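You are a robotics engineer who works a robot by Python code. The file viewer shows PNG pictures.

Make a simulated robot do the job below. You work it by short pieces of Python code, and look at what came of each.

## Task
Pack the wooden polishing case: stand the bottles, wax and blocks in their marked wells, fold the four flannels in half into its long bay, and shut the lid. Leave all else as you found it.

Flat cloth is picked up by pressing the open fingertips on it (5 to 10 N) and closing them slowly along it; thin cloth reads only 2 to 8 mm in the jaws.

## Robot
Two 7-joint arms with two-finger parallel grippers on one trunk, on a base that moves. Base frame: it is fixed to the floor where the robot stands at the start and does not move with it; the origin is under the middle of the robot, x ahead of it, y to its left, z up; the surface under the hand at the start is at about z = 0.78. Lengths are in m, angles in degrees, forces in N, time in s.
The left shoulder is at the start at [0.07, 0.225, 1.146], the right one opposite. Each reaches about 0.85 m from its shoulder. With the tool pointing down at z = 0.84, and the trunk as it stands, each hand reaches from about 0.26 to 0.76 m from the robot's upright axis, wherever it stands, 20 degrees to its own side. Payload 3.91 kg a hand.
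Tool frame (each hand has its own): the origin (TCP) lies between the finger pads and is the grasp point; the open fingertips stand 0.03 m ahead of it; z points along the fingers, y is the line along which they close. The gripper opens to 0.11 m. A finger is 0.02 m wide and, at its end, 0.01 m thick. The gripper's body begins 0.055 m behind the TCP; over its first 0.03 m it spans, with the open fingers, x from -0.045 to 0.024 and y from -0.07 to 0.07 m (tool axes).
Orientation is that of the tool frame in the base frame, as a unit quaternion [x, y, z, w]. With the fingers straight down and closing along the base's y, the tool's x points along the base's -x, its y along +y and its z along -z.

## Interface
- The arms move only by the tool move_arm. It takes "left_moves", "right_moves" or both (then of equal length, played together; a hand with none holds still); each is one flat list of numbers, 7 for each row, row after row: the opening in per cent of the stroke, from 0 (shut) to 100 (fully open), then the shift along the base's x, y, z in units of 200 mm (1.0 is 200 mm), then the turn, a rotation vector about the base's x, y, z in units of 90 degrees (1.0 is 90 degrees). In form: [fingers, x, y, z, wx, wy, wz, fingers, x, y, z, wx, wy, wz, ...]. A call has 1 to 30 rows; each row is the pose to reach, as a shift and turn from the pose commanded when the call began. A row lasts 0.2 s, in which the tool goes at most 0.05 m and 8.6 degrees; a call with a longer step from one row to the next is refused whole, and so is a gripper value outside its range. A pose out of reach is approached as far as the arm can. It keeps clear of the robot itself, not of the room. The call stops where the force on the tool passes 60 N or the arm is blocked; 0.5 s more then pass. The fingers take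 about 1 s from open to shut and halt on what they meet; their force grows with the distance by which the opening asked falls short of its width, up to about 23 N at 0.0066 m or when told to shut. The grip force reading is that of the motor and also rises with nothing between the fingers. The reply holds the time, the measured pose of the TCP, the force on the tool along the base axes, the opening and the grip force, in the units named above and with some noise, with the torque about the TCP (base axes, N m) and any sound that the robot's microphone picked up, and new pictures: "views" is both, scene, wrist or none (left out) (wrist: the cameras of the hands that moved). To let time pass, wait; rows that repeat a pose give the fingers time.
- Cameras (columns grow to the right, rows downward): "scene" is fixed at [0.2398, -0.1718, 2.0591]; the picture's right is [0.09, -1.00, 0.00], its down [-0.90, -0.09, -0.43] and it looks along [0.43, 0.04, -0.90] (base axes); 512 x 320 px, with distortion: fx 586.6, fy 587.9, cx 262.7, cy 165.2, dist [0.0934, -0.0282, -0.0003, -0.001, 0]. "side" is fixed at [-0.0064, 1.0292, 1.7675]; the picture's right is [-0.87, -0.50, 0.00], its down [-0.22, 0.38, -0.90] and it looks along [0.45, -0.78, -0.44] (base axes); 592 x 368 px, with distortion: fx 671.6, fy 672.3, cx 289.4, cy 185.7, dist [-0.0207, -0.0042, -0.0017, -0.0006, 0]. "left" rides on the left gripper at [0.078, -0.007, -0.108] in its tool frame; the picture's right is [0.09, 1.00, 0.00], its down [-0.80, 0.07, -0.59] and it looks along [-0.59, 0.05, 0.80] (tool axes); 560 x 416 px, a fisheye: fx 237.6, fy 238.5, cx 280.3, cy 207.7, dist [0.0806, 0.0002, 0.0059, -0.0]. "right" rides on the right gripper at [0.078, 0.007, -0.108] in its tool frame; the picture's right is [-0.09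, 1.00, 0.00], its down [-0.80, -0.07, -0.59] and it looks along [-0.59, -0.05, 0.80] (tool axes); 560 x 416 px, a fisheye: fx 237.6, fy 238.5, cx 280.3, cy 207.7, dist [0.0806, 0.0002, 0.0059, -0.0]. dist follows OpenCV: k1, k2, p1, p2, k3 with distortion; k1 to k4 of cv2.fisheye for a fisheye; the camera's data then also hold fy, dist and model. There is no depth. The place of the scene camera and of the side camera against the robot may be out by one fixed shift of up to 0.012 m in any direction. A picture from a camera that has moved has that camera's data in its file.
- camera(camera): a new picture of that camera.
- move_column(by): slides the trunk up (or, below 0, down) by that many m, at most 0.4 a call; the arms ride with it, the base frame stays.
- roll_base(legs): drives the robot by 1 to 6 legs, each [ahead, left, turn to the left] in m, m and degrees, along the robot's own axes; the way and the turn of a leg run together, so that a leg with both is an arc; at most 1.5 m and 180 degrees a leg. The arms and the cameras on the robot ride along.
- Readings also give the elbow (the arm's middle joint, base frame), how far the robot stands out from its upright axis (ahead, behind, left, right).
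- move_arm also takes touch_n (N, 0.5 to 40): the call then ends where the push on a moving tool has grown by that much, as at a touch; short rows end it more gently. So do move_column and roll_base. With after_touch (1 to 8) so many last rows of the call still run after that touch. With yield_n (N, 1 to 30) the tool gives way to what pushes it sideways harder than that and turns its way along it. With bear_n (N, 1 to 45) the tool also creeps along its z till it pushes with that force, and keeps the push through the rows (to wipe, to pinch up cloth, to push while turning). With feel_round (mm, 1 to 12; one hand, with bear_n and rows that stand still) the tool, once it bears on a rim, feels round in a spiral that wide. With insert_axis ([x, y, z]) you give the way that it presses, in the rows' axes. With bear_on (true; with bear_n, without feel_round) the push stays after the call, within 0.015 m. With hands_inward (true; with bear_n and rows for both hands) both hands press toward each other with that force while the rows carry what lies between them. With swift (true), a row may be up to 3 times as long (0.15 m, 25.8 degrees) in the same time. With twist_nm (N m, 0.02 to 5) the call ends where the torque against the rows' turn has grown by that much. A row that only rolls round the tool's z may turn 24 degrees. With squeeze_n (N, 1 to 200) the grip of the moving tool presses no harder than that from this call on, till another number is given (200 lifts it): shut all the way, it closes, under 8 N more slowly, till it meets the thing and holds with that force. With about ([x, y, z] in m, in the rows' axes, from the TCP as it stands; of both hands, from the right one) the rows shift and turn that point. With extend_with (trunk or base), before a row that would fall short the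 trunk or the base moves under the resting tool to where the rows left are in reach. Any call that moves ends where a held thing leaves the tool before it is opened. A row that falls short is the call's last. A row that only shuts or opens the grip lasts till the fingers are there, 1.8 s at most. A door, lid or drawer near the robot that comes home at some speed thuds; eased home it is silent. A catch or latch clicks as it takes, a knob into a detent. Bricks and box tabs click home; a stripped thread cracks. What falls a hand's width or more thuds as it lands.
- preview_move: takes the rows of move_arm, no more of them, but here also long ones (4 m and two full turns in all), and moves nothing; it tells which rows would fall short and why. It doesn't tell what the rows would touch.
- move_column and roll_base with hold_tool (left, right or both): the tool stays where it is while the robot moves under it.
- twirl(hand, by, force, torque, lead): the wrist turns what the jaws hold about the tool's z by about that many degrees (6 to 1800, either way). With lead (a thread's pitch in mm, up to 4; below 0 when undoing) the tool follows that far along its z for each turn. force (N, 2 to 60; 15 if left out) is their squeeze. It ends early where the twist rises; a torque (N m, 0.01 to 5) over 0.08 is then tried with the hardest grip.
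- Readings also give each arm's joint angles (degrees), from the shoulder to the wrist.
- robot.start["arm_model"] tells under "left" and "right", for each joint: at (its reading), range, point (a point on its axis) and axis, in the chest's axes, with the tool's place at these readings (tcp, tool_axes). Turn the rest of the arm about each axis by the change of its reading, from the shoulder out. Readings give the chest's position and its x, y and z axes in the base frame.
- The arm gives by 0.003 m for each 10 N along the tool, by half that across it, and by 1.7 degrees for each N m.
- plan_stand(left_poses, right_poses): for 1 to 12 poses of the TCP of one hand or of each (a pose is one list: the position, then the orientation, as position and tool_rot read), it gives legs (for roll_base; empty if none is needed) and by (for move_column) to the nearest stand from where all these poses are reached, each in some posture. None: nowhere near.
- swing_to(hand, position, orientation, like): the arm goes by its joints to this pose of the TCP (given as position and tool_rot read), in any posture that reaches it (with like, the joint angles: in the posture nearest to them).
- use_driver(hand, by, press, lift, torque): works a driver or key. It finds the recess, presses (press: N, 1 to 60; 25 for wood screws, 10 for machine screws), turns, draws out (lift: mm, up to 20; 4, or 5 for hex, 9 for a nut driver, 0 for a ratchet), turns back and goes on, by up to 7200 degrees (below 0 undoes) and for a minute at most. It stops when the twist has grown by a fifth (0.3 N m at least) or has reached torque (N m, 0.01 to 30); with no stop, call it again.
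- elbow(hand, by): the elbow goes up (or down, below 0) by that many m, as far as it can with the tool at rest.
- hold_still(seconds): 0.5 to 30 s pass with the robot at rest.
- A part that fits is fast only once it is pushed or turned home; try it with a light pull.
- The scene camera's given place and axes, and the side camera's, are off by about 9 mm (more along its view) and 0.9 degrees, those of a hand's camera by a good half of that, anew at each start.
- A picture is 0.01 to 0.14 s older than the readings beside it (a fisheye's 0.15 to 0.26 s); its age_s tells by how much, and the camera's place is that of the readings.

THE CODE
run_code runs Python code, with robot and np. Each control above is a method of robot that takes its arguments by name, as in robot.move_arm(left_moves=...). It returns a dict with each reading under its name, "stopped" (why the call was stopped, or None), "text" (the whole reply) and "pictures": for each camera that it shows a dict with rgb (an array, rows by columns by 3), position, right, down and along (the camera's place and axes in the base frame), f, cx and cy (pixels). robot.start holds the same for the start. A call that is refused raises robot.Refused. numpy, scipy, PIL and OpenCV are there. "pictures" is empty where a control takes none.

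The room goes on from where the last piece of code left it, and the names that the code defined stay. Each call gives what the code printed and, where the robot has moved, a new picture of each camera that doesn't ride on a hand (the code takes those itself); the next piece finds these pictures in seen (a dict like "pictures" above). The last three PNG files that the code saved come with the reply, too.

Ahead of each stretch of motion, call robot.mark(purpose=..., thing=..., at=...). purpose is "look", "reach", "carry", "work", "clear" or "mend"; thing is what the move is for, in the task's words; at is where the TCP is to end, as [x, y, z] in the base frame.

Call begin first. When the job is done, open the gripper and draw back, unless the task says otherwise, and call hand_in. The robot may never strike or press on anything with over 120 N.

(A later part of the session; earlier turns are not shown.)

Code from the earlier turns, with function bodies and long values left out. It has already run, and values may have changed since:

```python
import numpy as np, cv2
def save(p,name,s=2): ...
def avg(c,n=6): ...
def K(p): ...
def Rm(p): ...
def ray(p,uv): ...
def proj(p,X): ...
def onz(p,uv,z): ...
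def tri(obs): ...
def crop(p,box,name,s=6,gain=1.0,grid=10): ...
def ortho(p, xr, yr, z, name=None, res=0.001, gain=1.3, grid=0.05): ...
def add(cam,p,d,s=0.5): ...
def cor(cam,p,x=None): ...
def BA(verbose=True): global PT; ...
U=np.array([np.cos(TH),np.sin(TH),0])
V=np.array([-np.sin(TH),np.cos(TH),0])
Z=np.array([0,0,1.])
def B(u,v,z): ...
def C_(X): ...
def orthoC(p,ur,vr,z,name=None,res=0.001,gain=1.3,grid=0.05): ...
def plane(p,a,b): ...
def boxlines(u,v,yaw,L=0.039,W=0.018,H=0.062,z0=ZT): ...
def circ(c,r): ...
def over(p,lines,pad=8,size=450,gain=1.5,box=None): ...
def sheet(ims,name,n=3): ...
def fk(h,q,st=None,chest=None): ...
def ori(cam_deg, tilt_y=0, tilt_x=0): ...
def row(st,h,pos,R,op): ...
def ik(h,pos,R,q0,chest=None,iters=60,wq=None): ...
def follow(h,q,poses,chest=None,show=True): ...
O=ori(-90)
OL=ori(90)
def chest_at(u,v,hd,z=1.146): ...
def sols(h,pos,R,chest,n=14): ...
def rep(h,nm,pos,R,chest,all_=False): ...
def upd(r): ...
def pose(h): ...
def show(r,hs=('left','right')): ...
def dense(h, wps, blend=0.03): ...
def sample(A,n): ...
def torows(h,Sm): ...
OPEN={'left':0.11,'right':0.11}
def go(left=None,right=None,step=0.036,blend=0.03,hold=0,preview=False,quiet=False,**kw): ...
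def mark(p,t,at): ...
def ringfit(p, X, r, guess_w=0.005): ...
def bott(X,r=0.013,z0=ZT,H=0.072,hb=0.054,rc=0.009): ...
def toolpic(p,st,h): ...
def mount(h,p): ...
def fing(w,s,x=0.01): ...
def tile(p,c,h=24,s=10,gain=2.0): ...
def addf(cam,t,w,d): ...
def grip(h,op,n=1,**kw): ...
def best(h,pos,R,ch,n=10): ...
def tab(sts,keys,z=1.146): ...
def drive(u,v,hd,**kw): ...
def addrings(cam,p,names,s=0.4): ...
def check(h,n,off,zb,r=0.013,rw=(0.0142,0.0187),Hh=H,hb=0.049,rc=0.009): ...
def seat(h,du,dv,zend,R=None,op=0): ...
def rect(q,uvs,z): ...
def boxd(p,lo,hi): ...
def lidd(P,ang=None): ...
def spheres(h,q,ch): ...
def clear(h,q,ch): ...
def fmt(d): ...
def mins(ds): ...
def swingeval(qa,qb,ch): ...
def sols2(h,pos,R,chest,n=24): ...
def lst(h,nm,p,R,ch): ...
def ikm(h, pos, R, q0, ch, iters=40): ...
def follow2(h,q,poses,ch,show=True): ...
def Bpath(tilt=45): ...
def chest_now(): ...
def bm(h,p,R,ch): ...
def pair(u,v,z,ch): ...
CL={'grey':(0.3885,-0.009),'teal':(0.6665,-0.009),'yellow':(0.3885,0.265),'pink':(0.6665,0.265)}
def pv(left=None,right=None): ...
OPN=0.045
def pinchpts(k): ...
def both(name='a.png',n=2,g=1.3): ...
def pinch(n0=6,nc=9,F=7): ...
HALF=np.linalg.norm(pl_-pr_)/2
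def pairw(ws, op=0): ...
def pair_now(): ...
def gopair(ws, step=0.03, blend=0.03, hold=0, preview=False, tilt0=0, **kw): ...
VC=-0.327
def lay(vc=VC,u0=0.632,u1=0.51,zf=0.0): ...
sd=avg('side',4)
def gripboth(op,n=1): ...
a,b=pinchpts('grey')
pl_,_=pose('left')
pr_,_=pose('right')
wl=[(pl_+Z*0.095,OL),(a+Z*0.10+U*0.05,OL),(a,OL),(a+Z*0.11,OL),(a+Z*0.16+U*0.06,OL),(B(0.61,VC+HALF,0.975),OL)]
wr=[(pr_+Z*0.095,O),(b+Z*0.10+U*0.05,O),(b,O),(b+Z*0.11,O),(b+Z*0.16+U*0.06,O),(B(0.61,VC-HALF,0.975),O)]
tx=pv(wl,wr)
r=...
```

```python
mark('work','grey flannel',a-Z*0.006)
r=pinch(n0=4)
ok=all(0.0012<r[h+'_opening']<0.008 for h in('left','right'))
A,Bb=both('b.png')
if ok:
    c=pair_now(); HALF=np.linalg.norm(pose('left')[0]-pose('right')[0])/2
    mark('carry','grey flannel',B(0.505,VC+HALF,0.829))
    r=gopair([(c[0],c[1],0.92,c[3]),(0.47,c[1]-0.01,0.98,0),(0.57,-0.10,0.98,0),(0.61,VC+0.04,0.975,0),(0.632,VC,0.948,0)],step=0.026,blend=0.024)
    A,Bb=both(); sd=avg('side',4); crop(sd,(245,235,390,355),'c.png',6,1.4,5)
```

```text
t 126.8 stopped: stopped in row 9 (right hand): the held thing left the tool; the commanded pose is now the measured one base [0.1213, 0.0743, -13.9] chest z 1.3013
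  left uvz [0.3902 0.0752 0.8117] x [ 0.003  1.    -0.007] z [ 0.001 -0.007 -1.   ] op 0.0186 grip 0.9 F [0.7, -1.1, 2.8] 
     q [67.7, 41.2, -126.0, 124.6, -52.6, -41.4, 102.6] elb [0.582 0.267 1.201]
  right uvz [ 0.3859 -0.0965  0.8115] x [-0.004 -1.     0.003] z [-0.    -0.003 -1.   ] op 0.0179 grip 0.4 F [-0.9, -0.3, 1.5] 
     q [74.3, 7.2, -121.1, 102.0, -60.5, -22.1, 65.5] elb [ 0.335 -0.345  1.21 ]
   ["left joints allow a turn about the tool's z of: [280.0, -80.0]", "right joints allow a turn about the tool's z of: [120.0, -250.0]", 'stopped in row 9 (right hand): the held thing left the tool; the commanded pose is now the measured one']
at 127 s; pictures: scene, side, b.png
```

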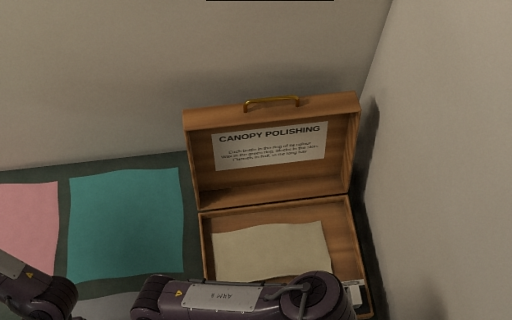

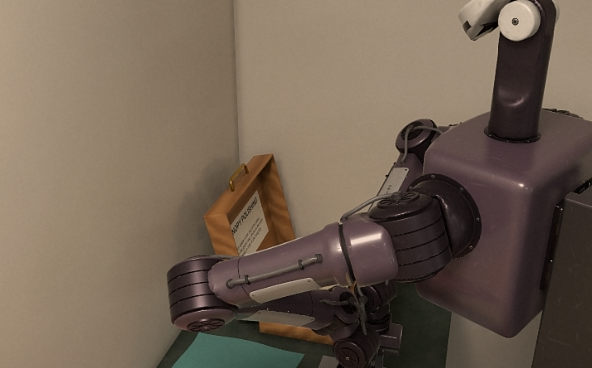

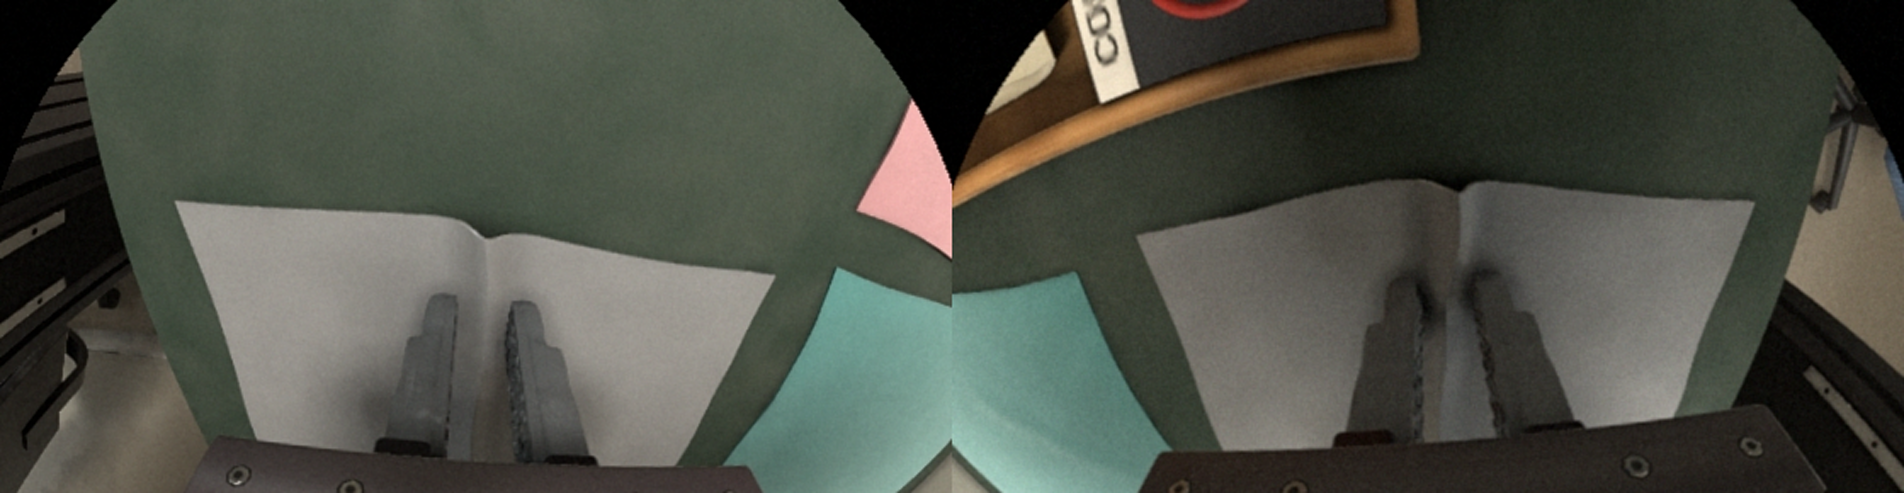

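```python
OPEN['left']=OPEN['right']=0.018
r=pinch(n0=2,nc=4)
A,Bb=both('b.png')
```

```text
t 129.9 stopped: stopped in row 5 (right hand): the held thing left the tool; the commanded pose is now the measured one base [0.1213, 0.0743, -13.9] chest z 1.3013
  left uvz [0.3904 0.075  0.8116] x [-0.001  1.    -0.006] z [-0.001 -0.006 -1.   ] op 0.0028 grip 1.7 F [0.8, 0.4, 0.3] 
     q [67.6, 41.3, -125.8, 124.6, -52.8, -41.5, 102.7] elb [0.582 0.267 1.201]
  right uvz [ 0.3869 -0.0961  0.8115] x [-0.004 -1.     0.   ] z [ 0.  0. -1.] op 0.0034 grip 0.0 F [-1.3, -1.2, 1.9] 
     q [74.3, 7.3, -121.0, 101.9, -60.4, -21.9, 65.2] elb [ 0.334 -0.346  1.21 ]
   ["left joints allow a turn about the tool's z of: [280.0, -80.0]", "right joints allow a turn about the tool's z of: [120.0, -250.0]", 'stopped in row 5 (right hand): the held thing left the tool; the commanded pose is now the measured one']
at 130 s; pictures: scene, side, b.png
```

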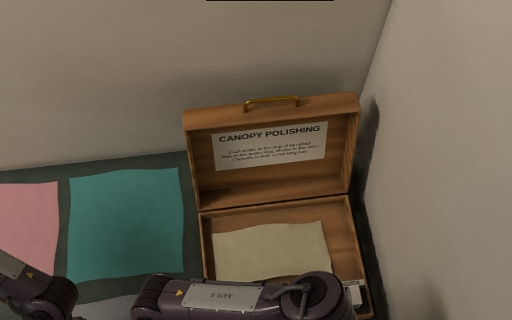

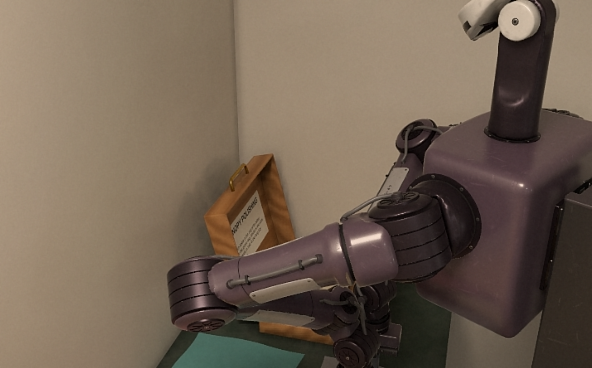

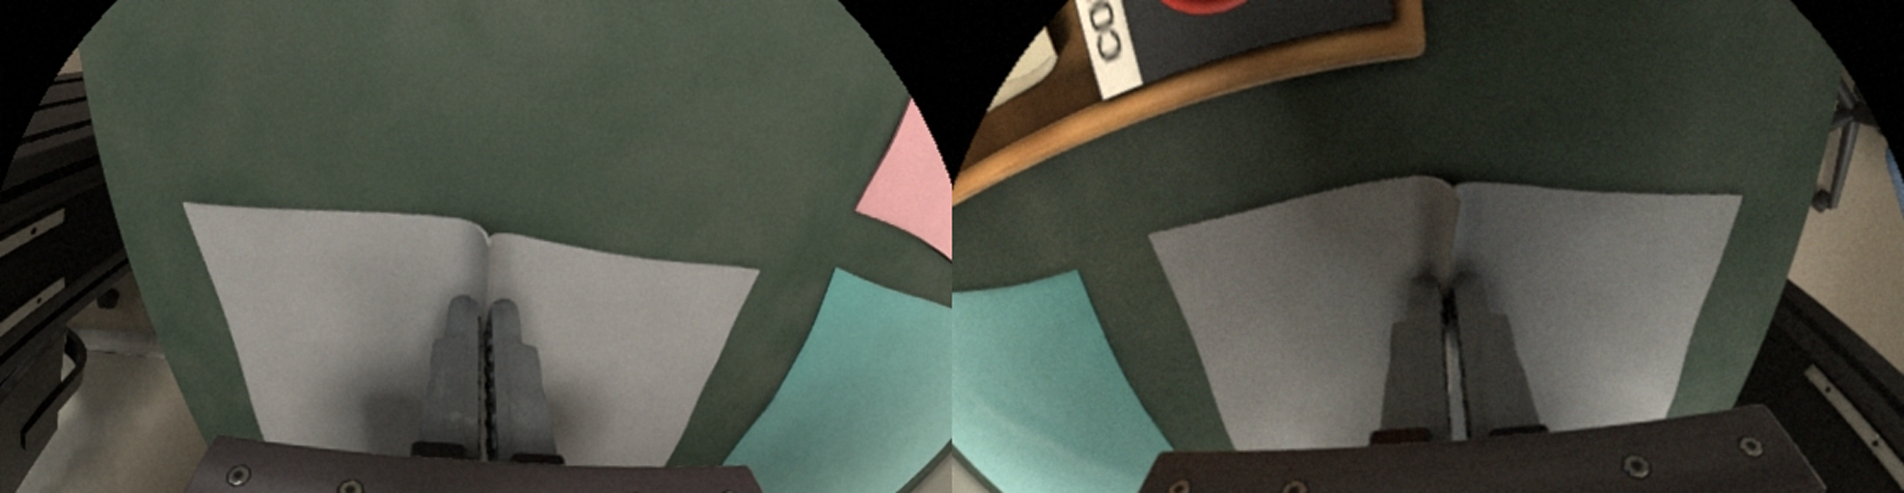

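```python
r=gripboth(0); print(r['stopped'],[(r[h+'_opening'],r[h+'_grasp_force']) for h in('left','right')])
ok=all(0.0012<r[h+'_opening']<0.008 and r[h+'_grasp_force']>15 for h in('left','right'))
if ok:
    c=pair_now(); HALF=np.linalg.norm(pose('left')[0]-pose('right')[0])/2
    mark('carry','grey flannel',B(0.505,VC+HALF,0.829))
    r=gopair([(c[0],c[1],0.92,c[3]),(0.47,c[1]-0.01,0.98,0),(0.57,-0.10,0.98,0),(0.61,VC+0.04,0.975,0),(0.632,VC,0.948,0)],step=0.026,blend=0.024)
    A,Bb=both(); sd=avg('side',4); crop(sd,(245,235,390,355),'c.png',6,1.4,5)
```

```text
None [(0.0022, 22.9), (0.0022, 23.0)]
t 136.8 stopped: None base [0.1213, 0.0743, -13.9] chest z 1.3012
  left uvz [ 0.632  -0.2411  0.9474] x [0.    1.    0.005] z [ 0.006  0.005 -1.   ] op 0.0022 grip 22.7 F [2.5, -2.0, -0.1] 
     q [91.7, -4.7, -116.0, 52.6, -69.8, 16.3, 88.1] elb [0.548 0.026 1.301]
  right uvz [ 0.631  -0.4132  0.9472] x [ 0.004 -1.    -0.002] z [ 0.006  0.002 -1.   ] op 0.0022 grip 23.3 F [-0.2, 1.0, -0.4] 
     q [92.0, 6.7, -127.2, 40.1, -65.0, 28.7, 11.0] elb [ 0.348 -0.351  1.3  ]
   ["left joints allow a turn about the tool's z of: [280.0, -100.0]", "right joints allow a turn about the tool's z of: [200.0, -200.0]"]
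at 137 s; pictures: scene, side, a.png, c.png
```

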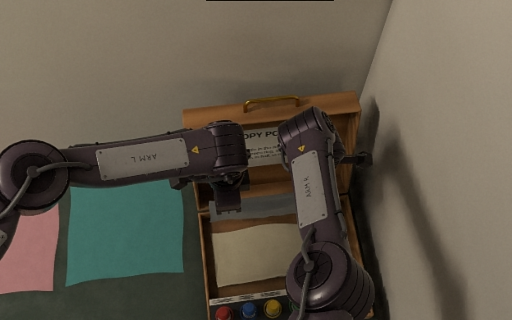

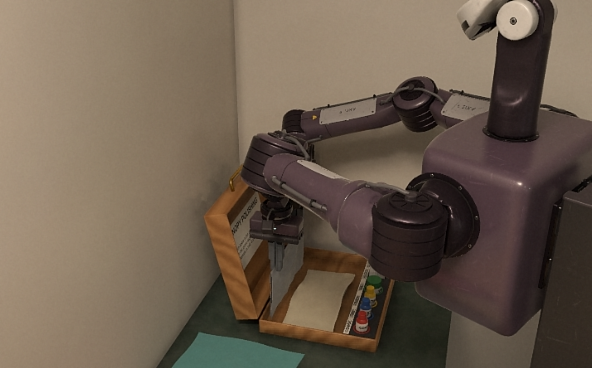

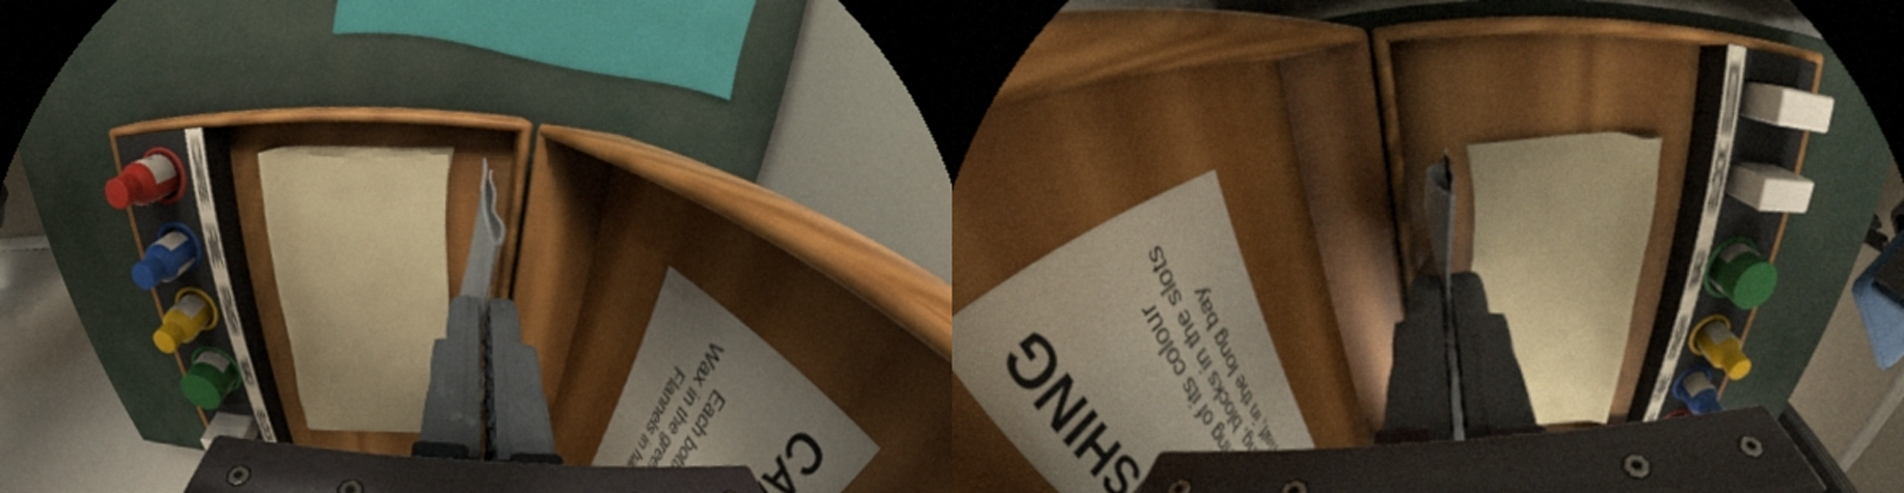

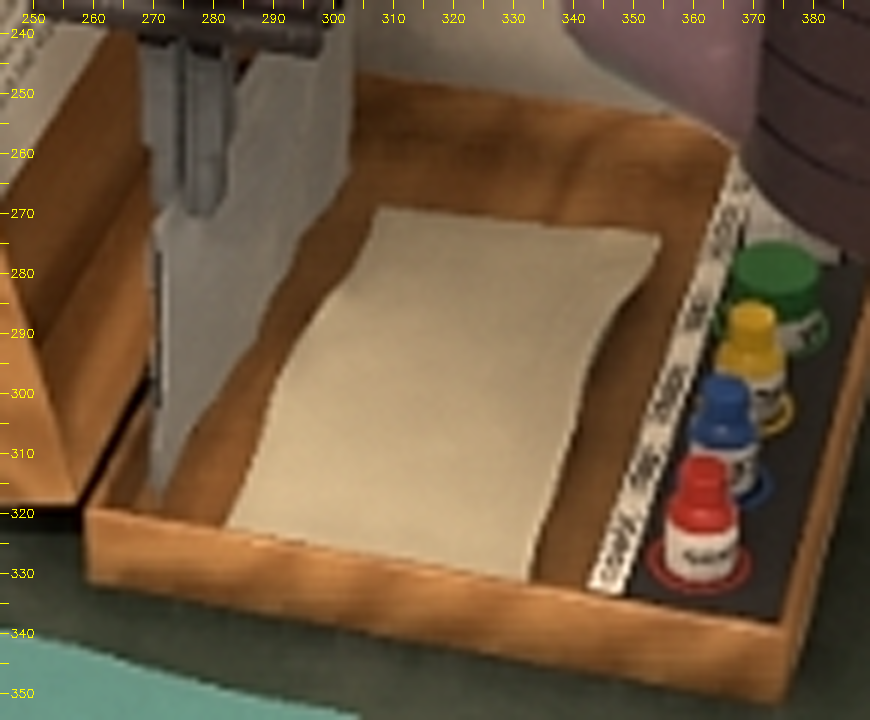

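```python
r=gopair([(0.630,VC,0.931,0),(0.599,VC,0.913,0),(0.514,VC,0.829,0)],step=0.012,blend=0.008)
A,Bb=both('b.png')
mark('clear','grey flannel',B(0.514,VC+HALF,0.92))
r=gripboth(0.028)
A,Bb=both()
```

```text
t 141.1 stopped: None base [0.1213, 0.0743, -13.9] chest z 1.3006
  left uvz [ 0.5136 -0.2409  0.829 ] x [0.    1.    0.001] z [-0.006  0.001 -1.   ] op 0.0022 grip 23.1 F [1.9, -0.9, -0.7] 
     q [78.0, -8.5, -117.7, 60.1, -61.5, 2.0, 100.1] elb [0.528 0.015 1.231]
  right uvz [ 0.5144 -0.4124  0.8296] x [-0.004 -1.     0.004] z [-0.005 -0.004 -1.   ] op 0.0022 grip 22.6 F [-1.3, 0.2, 0.1] 
     q [83.8, 26.8, -123.5, 68.0, -54.3, 7.2, 17.4] elb [ 0.276 -0.427  1.26 ]
   ["left joints allow a turn about the tool's z of: [290.0, -120.0]", "right joints allow a turn about the tool's z of: [180.0, -200.0]"]
at 142 s; pictures: scene, side, b.png, a.png
```

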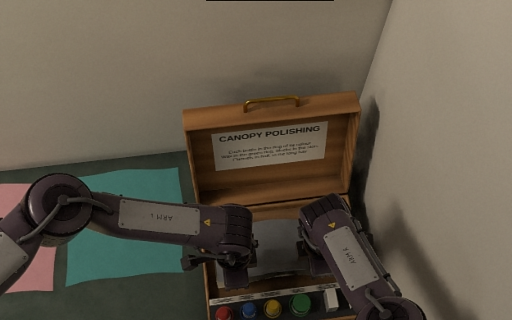

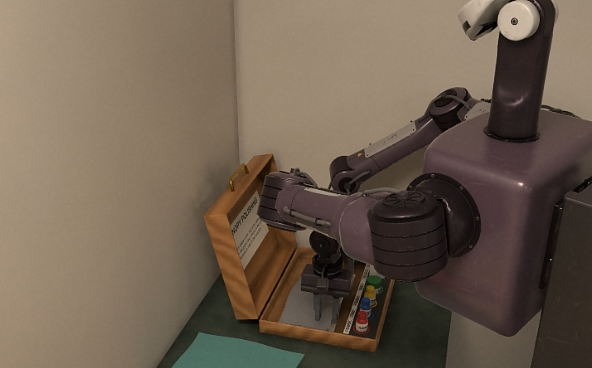

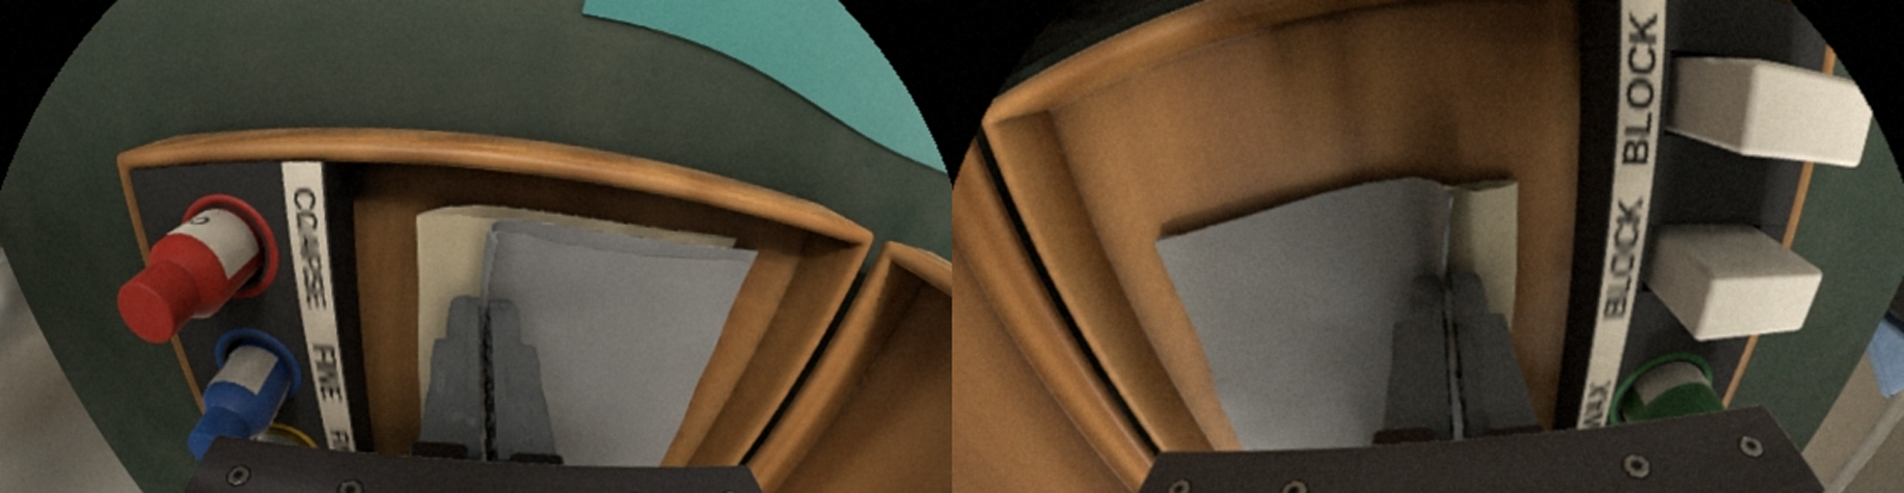

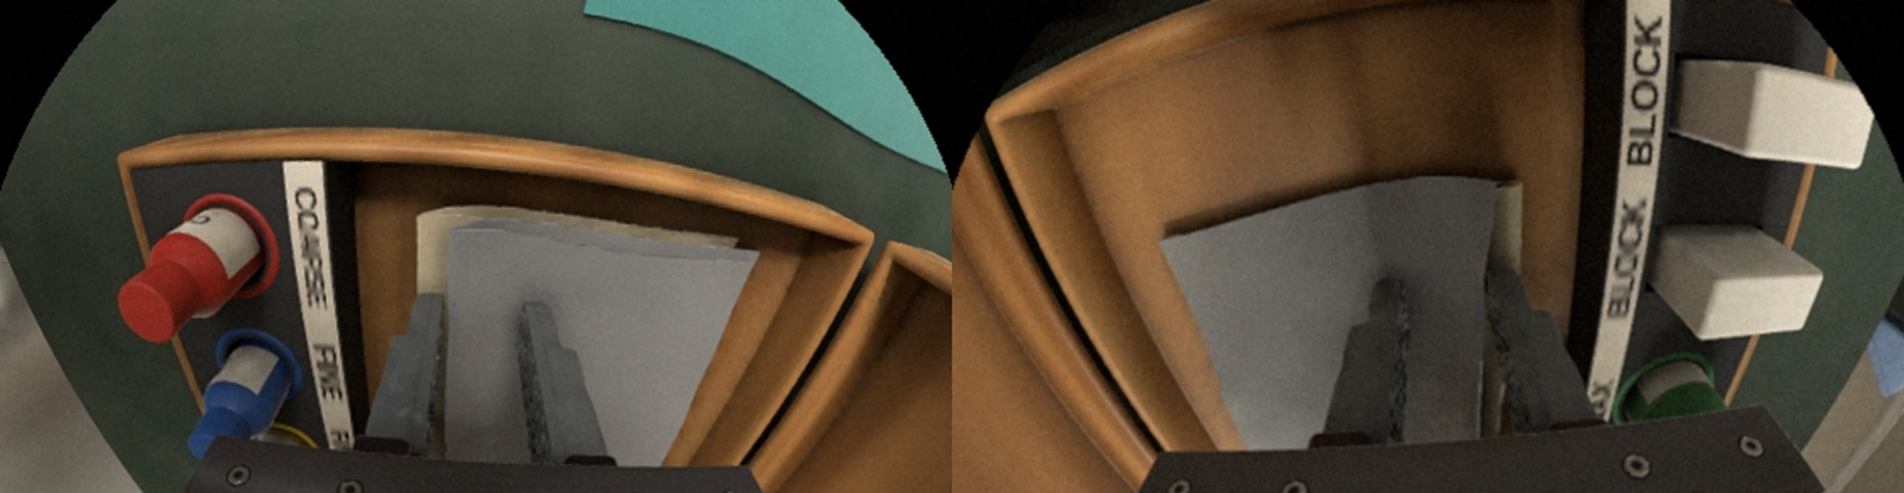

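```python
sc=avg('scene',6); sd=avg('side',6)
def cambox(h,hw=0.013):
    t,R=pose(h); s=1 if h=='right' else -1; c=np.array([0.078,0.007*s,-0.108]); al=np.array([-0.59,-0.05*s,0.8]); ri=np.array([-0.09*s,1,0]); dn=np.cross(al,ri)
    P=lambda a,b,d: t+R.apply(c+ri*a*hw+dn*b*hw+al*d)
    return [np.array([P(1,1,d),P(1,-1,d),P(-1,-1,d),P(-1,1,d),P(1,1,d)]) for d in(0,-0.026)]
sheet([over(cor('scene',sc),cambox('left'),pad=14,size=500),over(cor('side',sd),cambox('left'),pad=14,size=500),over(cor('scene',sc),cambox('right'),pad=14,size=500)],'a.png')
for st in[(0.14,0.04,-18),(0.14,0.04,-12),(0.14,0.04,-6),(0.14,0.04,14),(0.14,0.04,22),(0.125,0.10,14),(0.13,0.08,18)]:
    ch=chest_at(*st,1.30); print(st,' | '.join('%s %s %s'%(k,pair(*CL[k],0.811,ch),pair(CL[k][0]-0.02,CL[k][1],0.98,ch)) for k in('teal','pink')))
```

```text
(0.14, 0.04, -18) teal L27/23 R5/12 L21/-1 R19/4 | pink L31/22 R-1/-1 L6/-1 R-1/-1
(0.14, 0.04, -12) teal L26/22 R20/18 L22/-1 R23/1 | pink L29/23 R-1/-1 L11/-1 R-1/-1
(0.14, 0.04, -6) teal L26/20 R25/21 L23/-1 R22/-1 | pink L29/24 R-1/-1 L15/-1 R-1/-1
(0.14, 0.04, 14) teal L-1/5 R28/22 L10/5 R17/-1 | pink L25/27 R12/15 L19/2 R21/3
(0.14, 0.04, 22) teal L-1/-1 R30/22 L-1/-1 R13/-1 | pink L7/20 R25/20 L19/5 R22/0
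(0.125, 0.1, 14) teal L-1/-1 R27/23 L-1/-1 R16/-1 | pink L24/23 R24/20 L21/3 R22/1
(0.13, 0.08, 18) teal L-1/-1 R28/22 L-1/-1 R14/-1 | pink L17/21 R24/21 L21/4 R21/0
at 142 s; pictures: a.png
```

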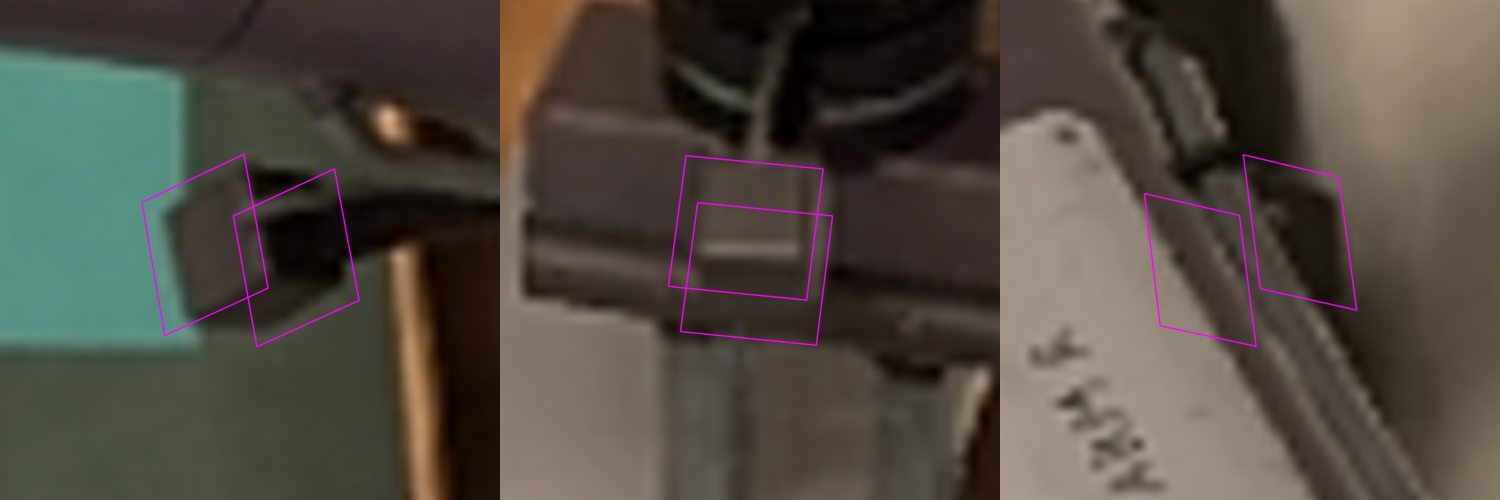

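```python
c=pair_now()
r=gopair([(c[0],c[1],0.90,0,0,0.028),(0.52,-0.24,0.925,-8,0,OPN)],step=0.034,blend=0.02)
A,Bb=both('b.png')
a,b=pinchpts('teal'); b=b+V*0.004; a=a-V*0.001; OT=ori(-93); mark('reach','teal flannel',a)
r=drive(0.14,0.04,-10); print(pair_now())
r=go(left=[(a+Z*0.095-U*0.07,OL,OPN),(a+Z*0.035,OL,OPN),(a,OL,OPN)],right=[(b+Z*0.095-U*0.07,OT,OPN),(b+Z*0.035,OT,OPN),(b,OT,OPN)],step=0.03,blend=0.02)
A,Bb=both()
```

```text
t 143.6 stopped: None base [0.1213, 0.0743, -13.9] chest z 1.3005
  left uvz [ 0.5321 -0.155   0.9249] x [ 0.139  0.99  -0.003] z [ 0.002 -0.003 -1.   ] op 0.0454 grip 0.1 F [0.4, -0.7, -3.3] 
     q [91.5, 12.8, -112.7, 93.0, -67.3, -0.1, 100.1] elb [0.59  0.107 1.301]
  right uvz [ 0.5087 -0.3252  0.9252] x [-0.139 -0.99   0.   ] z [ 0.006 -0.001 -1.   ] op 0.0452 grip 0.1 F [-0.6, -0.7, -0.5] 
     q [93.3, 29.7, -115.6, 90.4, -65.7, 2.3, 40.4] elb [ 0.267 -0.437  1.308]
   ["left joints allow a turn about the tool's z of: [290.0, -80.0]", "right joints allow a turn about the tool's z of: [140.0, -220.0]"]
leg [ 0.005 -0.001] 18.0
t 145.4 stopped: None base [0.1296, 0.0725, 3.6] chest z 1.3005
  left uvz [ 0.5765 -0.0294  0.9249] x [-0.164  0.987 -0.003] z [ 0.003 -0.003 -1.   ] op 0.0454 grip 0.1 F [1.0, 0.7, -0.6] 
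     q [91.5, 12.7, -112.7, 92.9, -67.3, 0.0, 100.1] elb [0.553 0.237 1.301]
  right uvz [ 0.6054 -0.199   0.9254] x [ 0.168 -0.986 -0.001] z [ 0.004  0.001 -1.   ] op 0.0452 grip 0.0 F [-0.3, 0.5, -0.3] 
     q [93.3, 29.7, -115.7, 90.4, -65.6, 2.3, 40.3] elb [ 0.409 -0.378  1.308]
base uv [0.143 0.039 0.   ]
[ 0.59095495 -0.1142315   0.92515     9.67386497]
t 148.2 stopped: None base [0.1296, 0.0725, 3.6] chest z 1.305
  left uvz [0.6683 0.0729 0.8172] x [-0.004  1.    -0.006] z [-0.001 -0.006 -1.   ] op 0.0454 grip 0.1 F [2.7, 0.3, 0.8] 
     q [81.5, 19.7, -122.4, 72.9, -53.6, 1.8, 67.1] elb [0.547 0.276 1.252]
  right uvz [ 0.663  -0.0942  0.8168] x [-0.052 -0.999  0.   ] z [ 0.003 -0.    -1.   ] op 0.0452 grip 0.1 F [-0.4, 0.6, 0.0] 
     q [75.8, 1.5, -116.1, 52.0, -60.2, 3.9, 47.3] elb [ 0.455 -0.241  1.223]
   ["left joints allow a turn about the tool's z of: [250.0, -120.0]", "right joints allow a turn about the tool's z of: [240.0, -240.0]"]
at 148 s; pictures: scene, side, b.png, a.png
```

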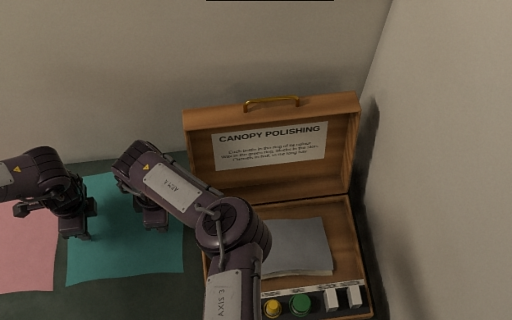

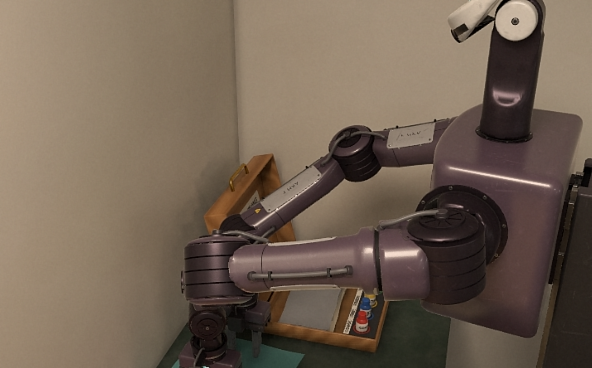

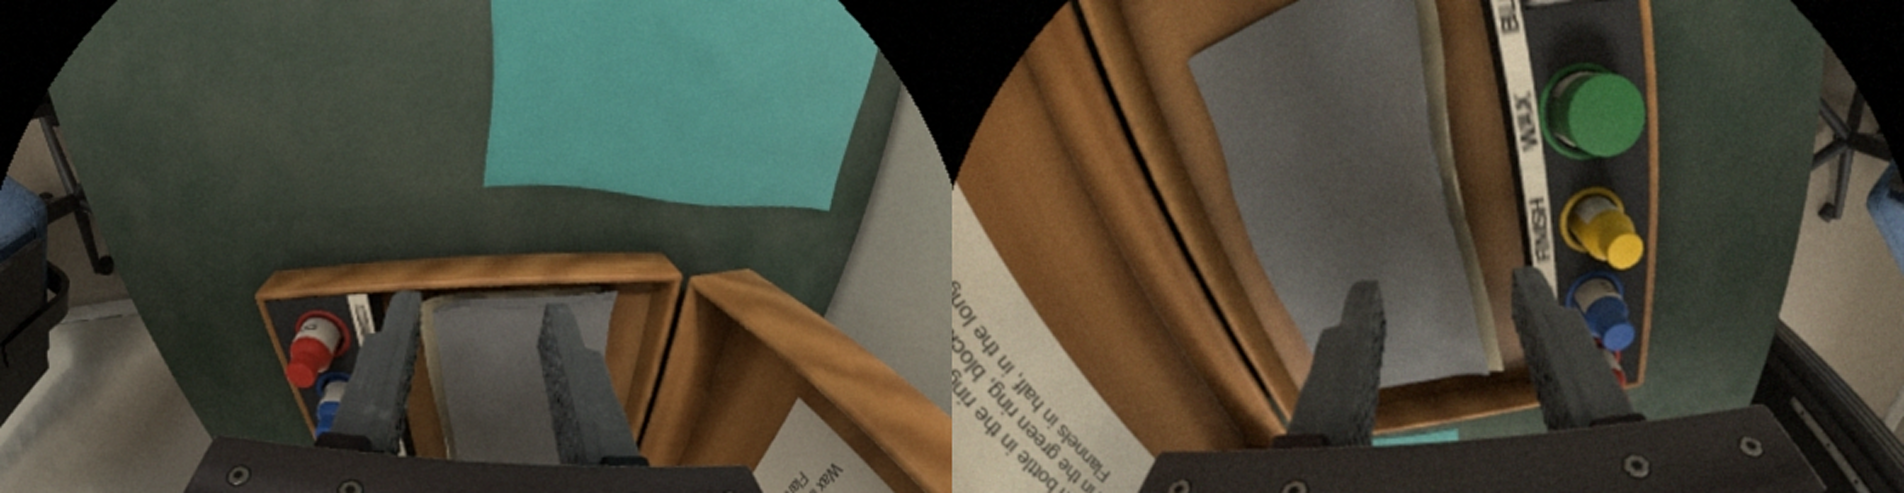

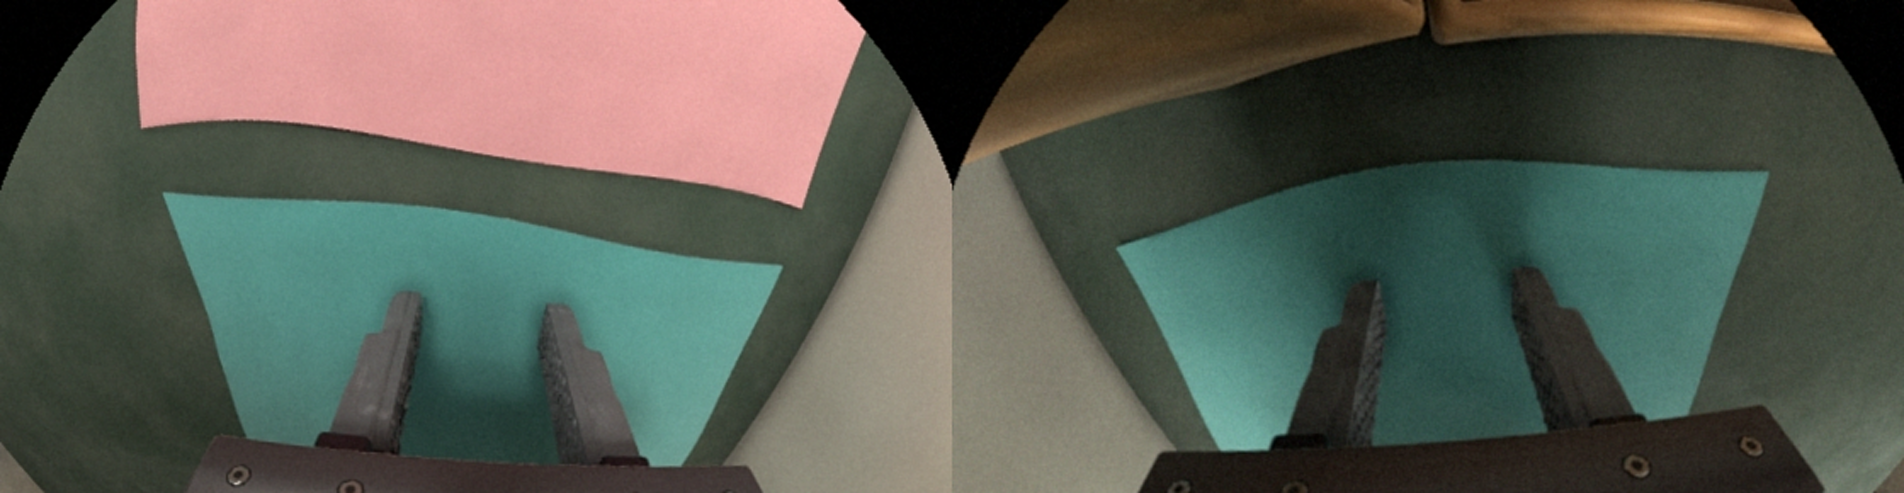

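```python
def pinch_all():
    r=pinch(n0=5,nc=7)
    if r['stopped'] and 'left the tool' in r['stopped']:
        o=max(r['left_opening'],r['right_opening']); OPEN['left']=OPEN['right']=o
        if o>0.007: r=pinch(n0=1,nc=2)
        if min(r['left_grasp_force'],r['right_grasp_force'])<15: r=gripboth(0)
    print([(r[h+'_opening'],r[h+'_grasp_force']) for h in('left','right')])
    return all(0.0012<r[h+'_opening']<0.008 and r[h+'_grasp_force']>15 for h in('left','right'))
mark('work','teal flannel',a-Z*0.006)
ok=pinch_all()
A,Bb=both()
```

```text
t 156.7 stopped: None base [0.1296, 0.0725, 3.6] chest z 1.3051
  left uvz [0.6687 0.0721 0.8118] x [ 0.003  1.    -0.005] z [ 0.004 -0.005 -1.   ] op 0.0022 grip 22.8 F [0.3, -0.3, 6.7] 
     q [80.6, 19.1, -122.5, 71.5, -53.0, 1.8, 66.3] elb [0.546 0.273 1.247]
  right uvz [ 0.6631 -0.0933  0.8116] x [-0.052 -0.999 -0.003] z [ 0.     0.003 -1.   ] op 0.0046 grip 3.2 F [-1.1, -0.2, 6.9] 
     q [74.9, 0.5, -116.3, 49.8, -59.9, 4.4, 46.4] elb [ 0.454 -0.236  1.218]
   ["left joints allow a turn about the tool's z of: [250.0, -130.0]", "right joints allow a turn about the tool's z of: [240.0, -240.0]"]
[(0.0022, 22.8), (0.0046, 3.2)]
at 157 s; pictures: scene, side, a.png
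```

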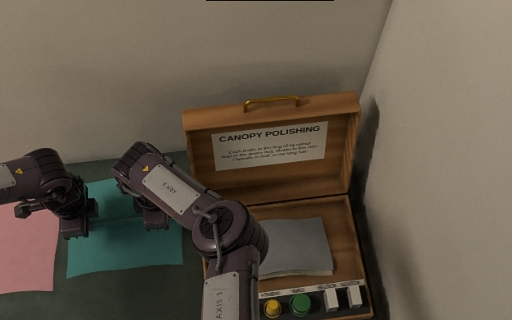

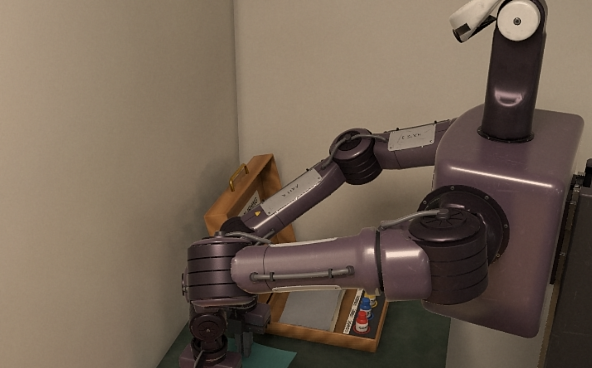

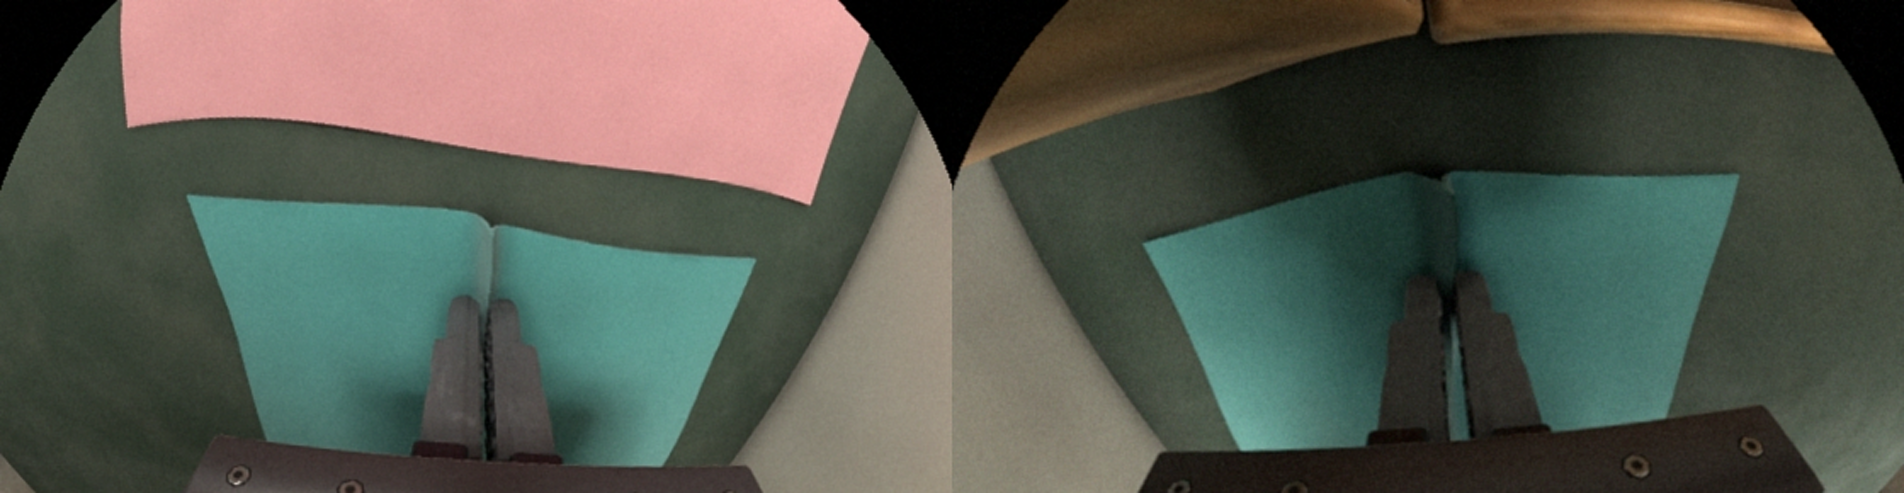

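```python
r=robot.camera(camera='right'); print({k:v for k,v in r.items() if 'open' in k or 'grasp' in k})
if r.get('right_grasp_force',0)<15:
    r=gripboth(0)
print(r['stopped'],[(r[h+'_opening'],r[h+'_grasp_force']) for h in('left','right')])
```

```text
{}
None [(0.0022, 22.8), (0.0046, 3.3)]
at 157 s; pictures: scene, side
```

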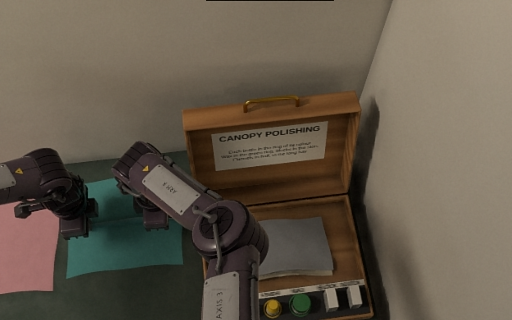

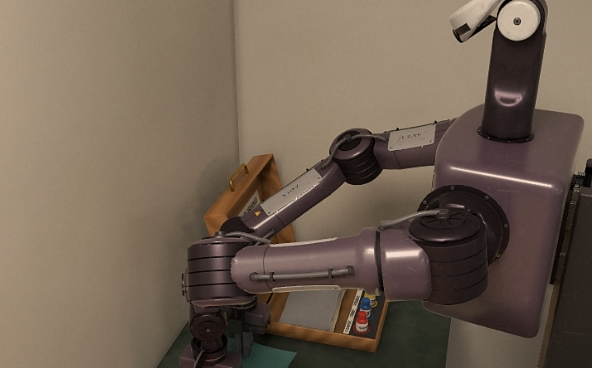

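```python
mark('mend','teal flannel',pose('right')[0])
r=grip('right',0,n=3,squeeze_n=22); show(r,['right'])
```

```text
t 157.7 stopped: None base [0.1296, 0.0725, 3.6] chest z 1.3051
  right uvz [ 0.6631 -0.0933  0.8116] x [-0.052 -0.999 -0.003] z [ 0.     0.003 -1.   ] op 0.0046 grip 3.8 F [-1.1, -0.1, 6.9] 
     q [74.9, 0.5, -116.3, 49.8, -59.9, 4.4, 46.4] elb [ 0.454 -0.236  1.218]
   ["right joints allow a turn about the tool's z of: [240.0, -240.0]"]
at 158 s; pictures: scene, side
```

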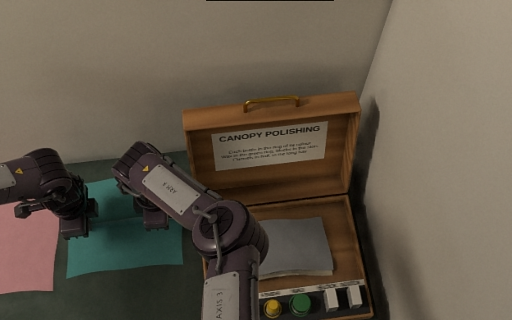

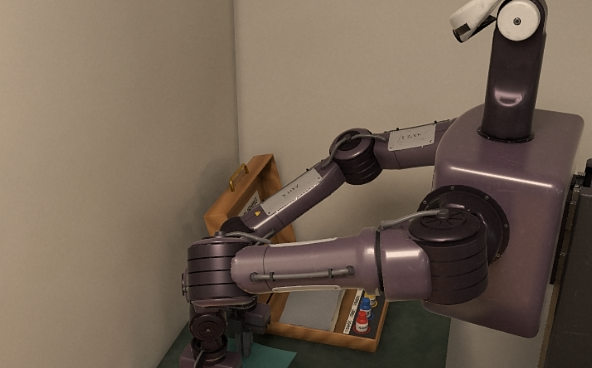

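```python
r=upd(robot.move_arm(right_moves=[0.010/0.11*100,0,0,0,0,0,0, 0,0,0,0,0,0,0],squeeze_n=200)); show(r,['right'])
A,Bb=both()
```

```text
t 164.4 stopped: None base [0.1296, 0.0725, 3.6] chest z 1.305
  right uvz [ 0.6633 -0.0932  0.8121] x [-0.052 -0.999 -0.   ] z [-0.003  0.    -1.   ] op 0.0024 grip 4.0 F [-0.3, 0.3, -0.3] 
     q [75.0, 0.5, -116.2, 49.8, -60.2, 4.5, 46.4] elb [ 0.454 -0.236  1.219]
   ["right joints allow a turn about the tool's z of: [240.0, -240.0]"]
at 164 s; pictures: scene, side, a.png
```

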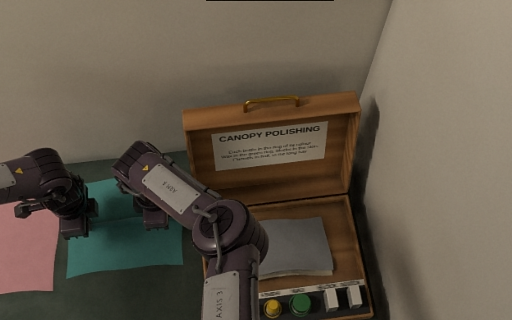

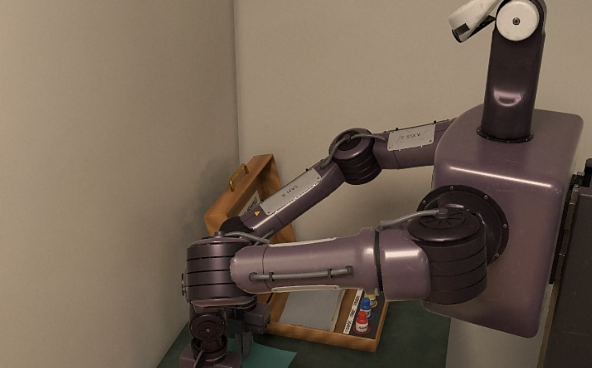

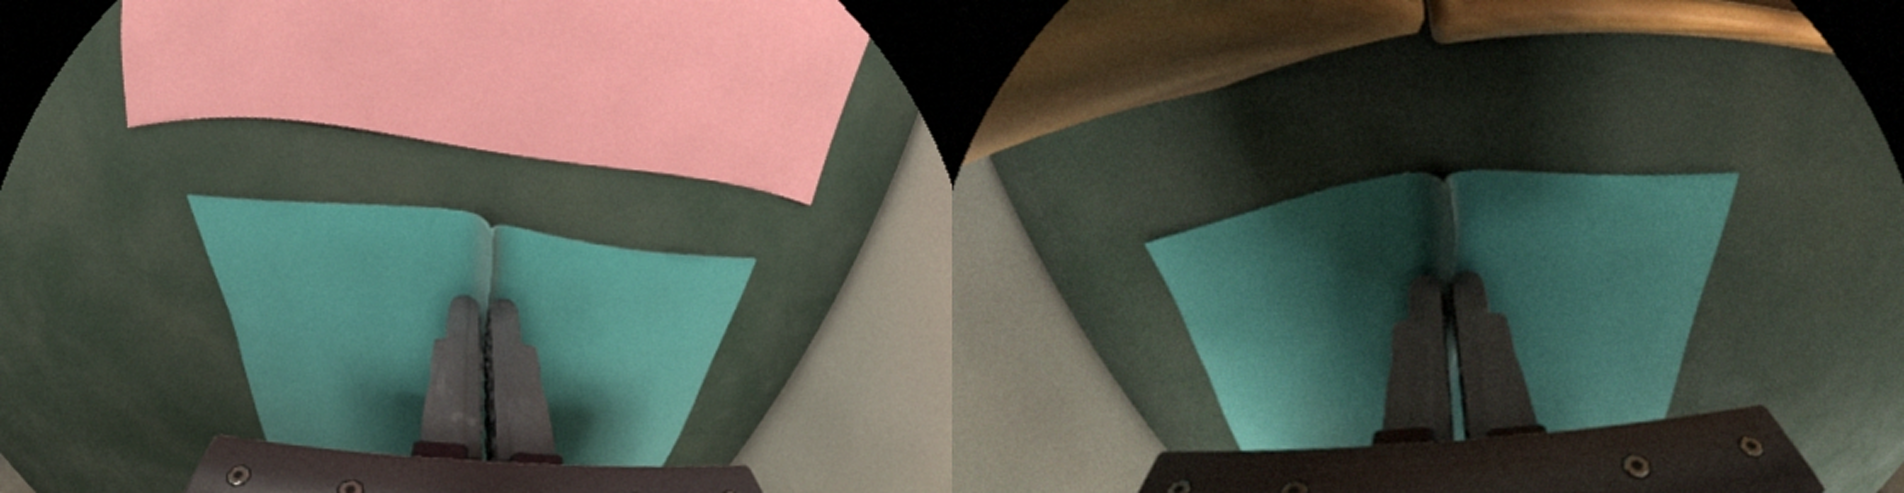

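```python
c=pair_now(); HALF=np.linalg.norm(pose('left')[0]-pose('right')[0])/2; OPEN['left']=OPEN['right']=0
mark('carry','teal flannel',B(0.515,VC+HALF,0.833))
r=gopair([(c[0]-0.002,c[1],0.92,c[3]),(0.59,c[1]-0.02,0.98,3)],step=0.022,blend=0.024)
A,Bb=both()
```

```text
t 167.6 stopped: None base [0.1296, 0.0725, 3.6] chest z 1.3053
  left uvz [0.5855 0.0525 0.9769] x [-0.057  0.998  0.006] z [-0.005  0.006 -1.   ] op 0.0022 grip 23.2 F [1.6, 0.6, -1.2] 
     q [98.2, 28.6, -111.9, 106.1, -71.1, 2.1, 90.4] elb [0.541 0.319 1.337]
  right uvz [ 0.5937 -0.1133  0.9758] x [ 0.047 -0.999 -0.002] z [ 0.003  0.003 -1.   ] op 0.0024 grip 4.7 F [0.3, -0.7, 0.0] 
     q [96.9, 20.7, -110.9, 94.5, -70.8, 4.7, 60.1] elb [ 0.434 -0.337  1.333]
   ["left joints allow a turn about the tool's z of: [270.0, -80.0]", "right joints allow a turn about the tool's z of: [110.0, -250.0]"]
at 168 s; pictures: scene, side, a.png
```

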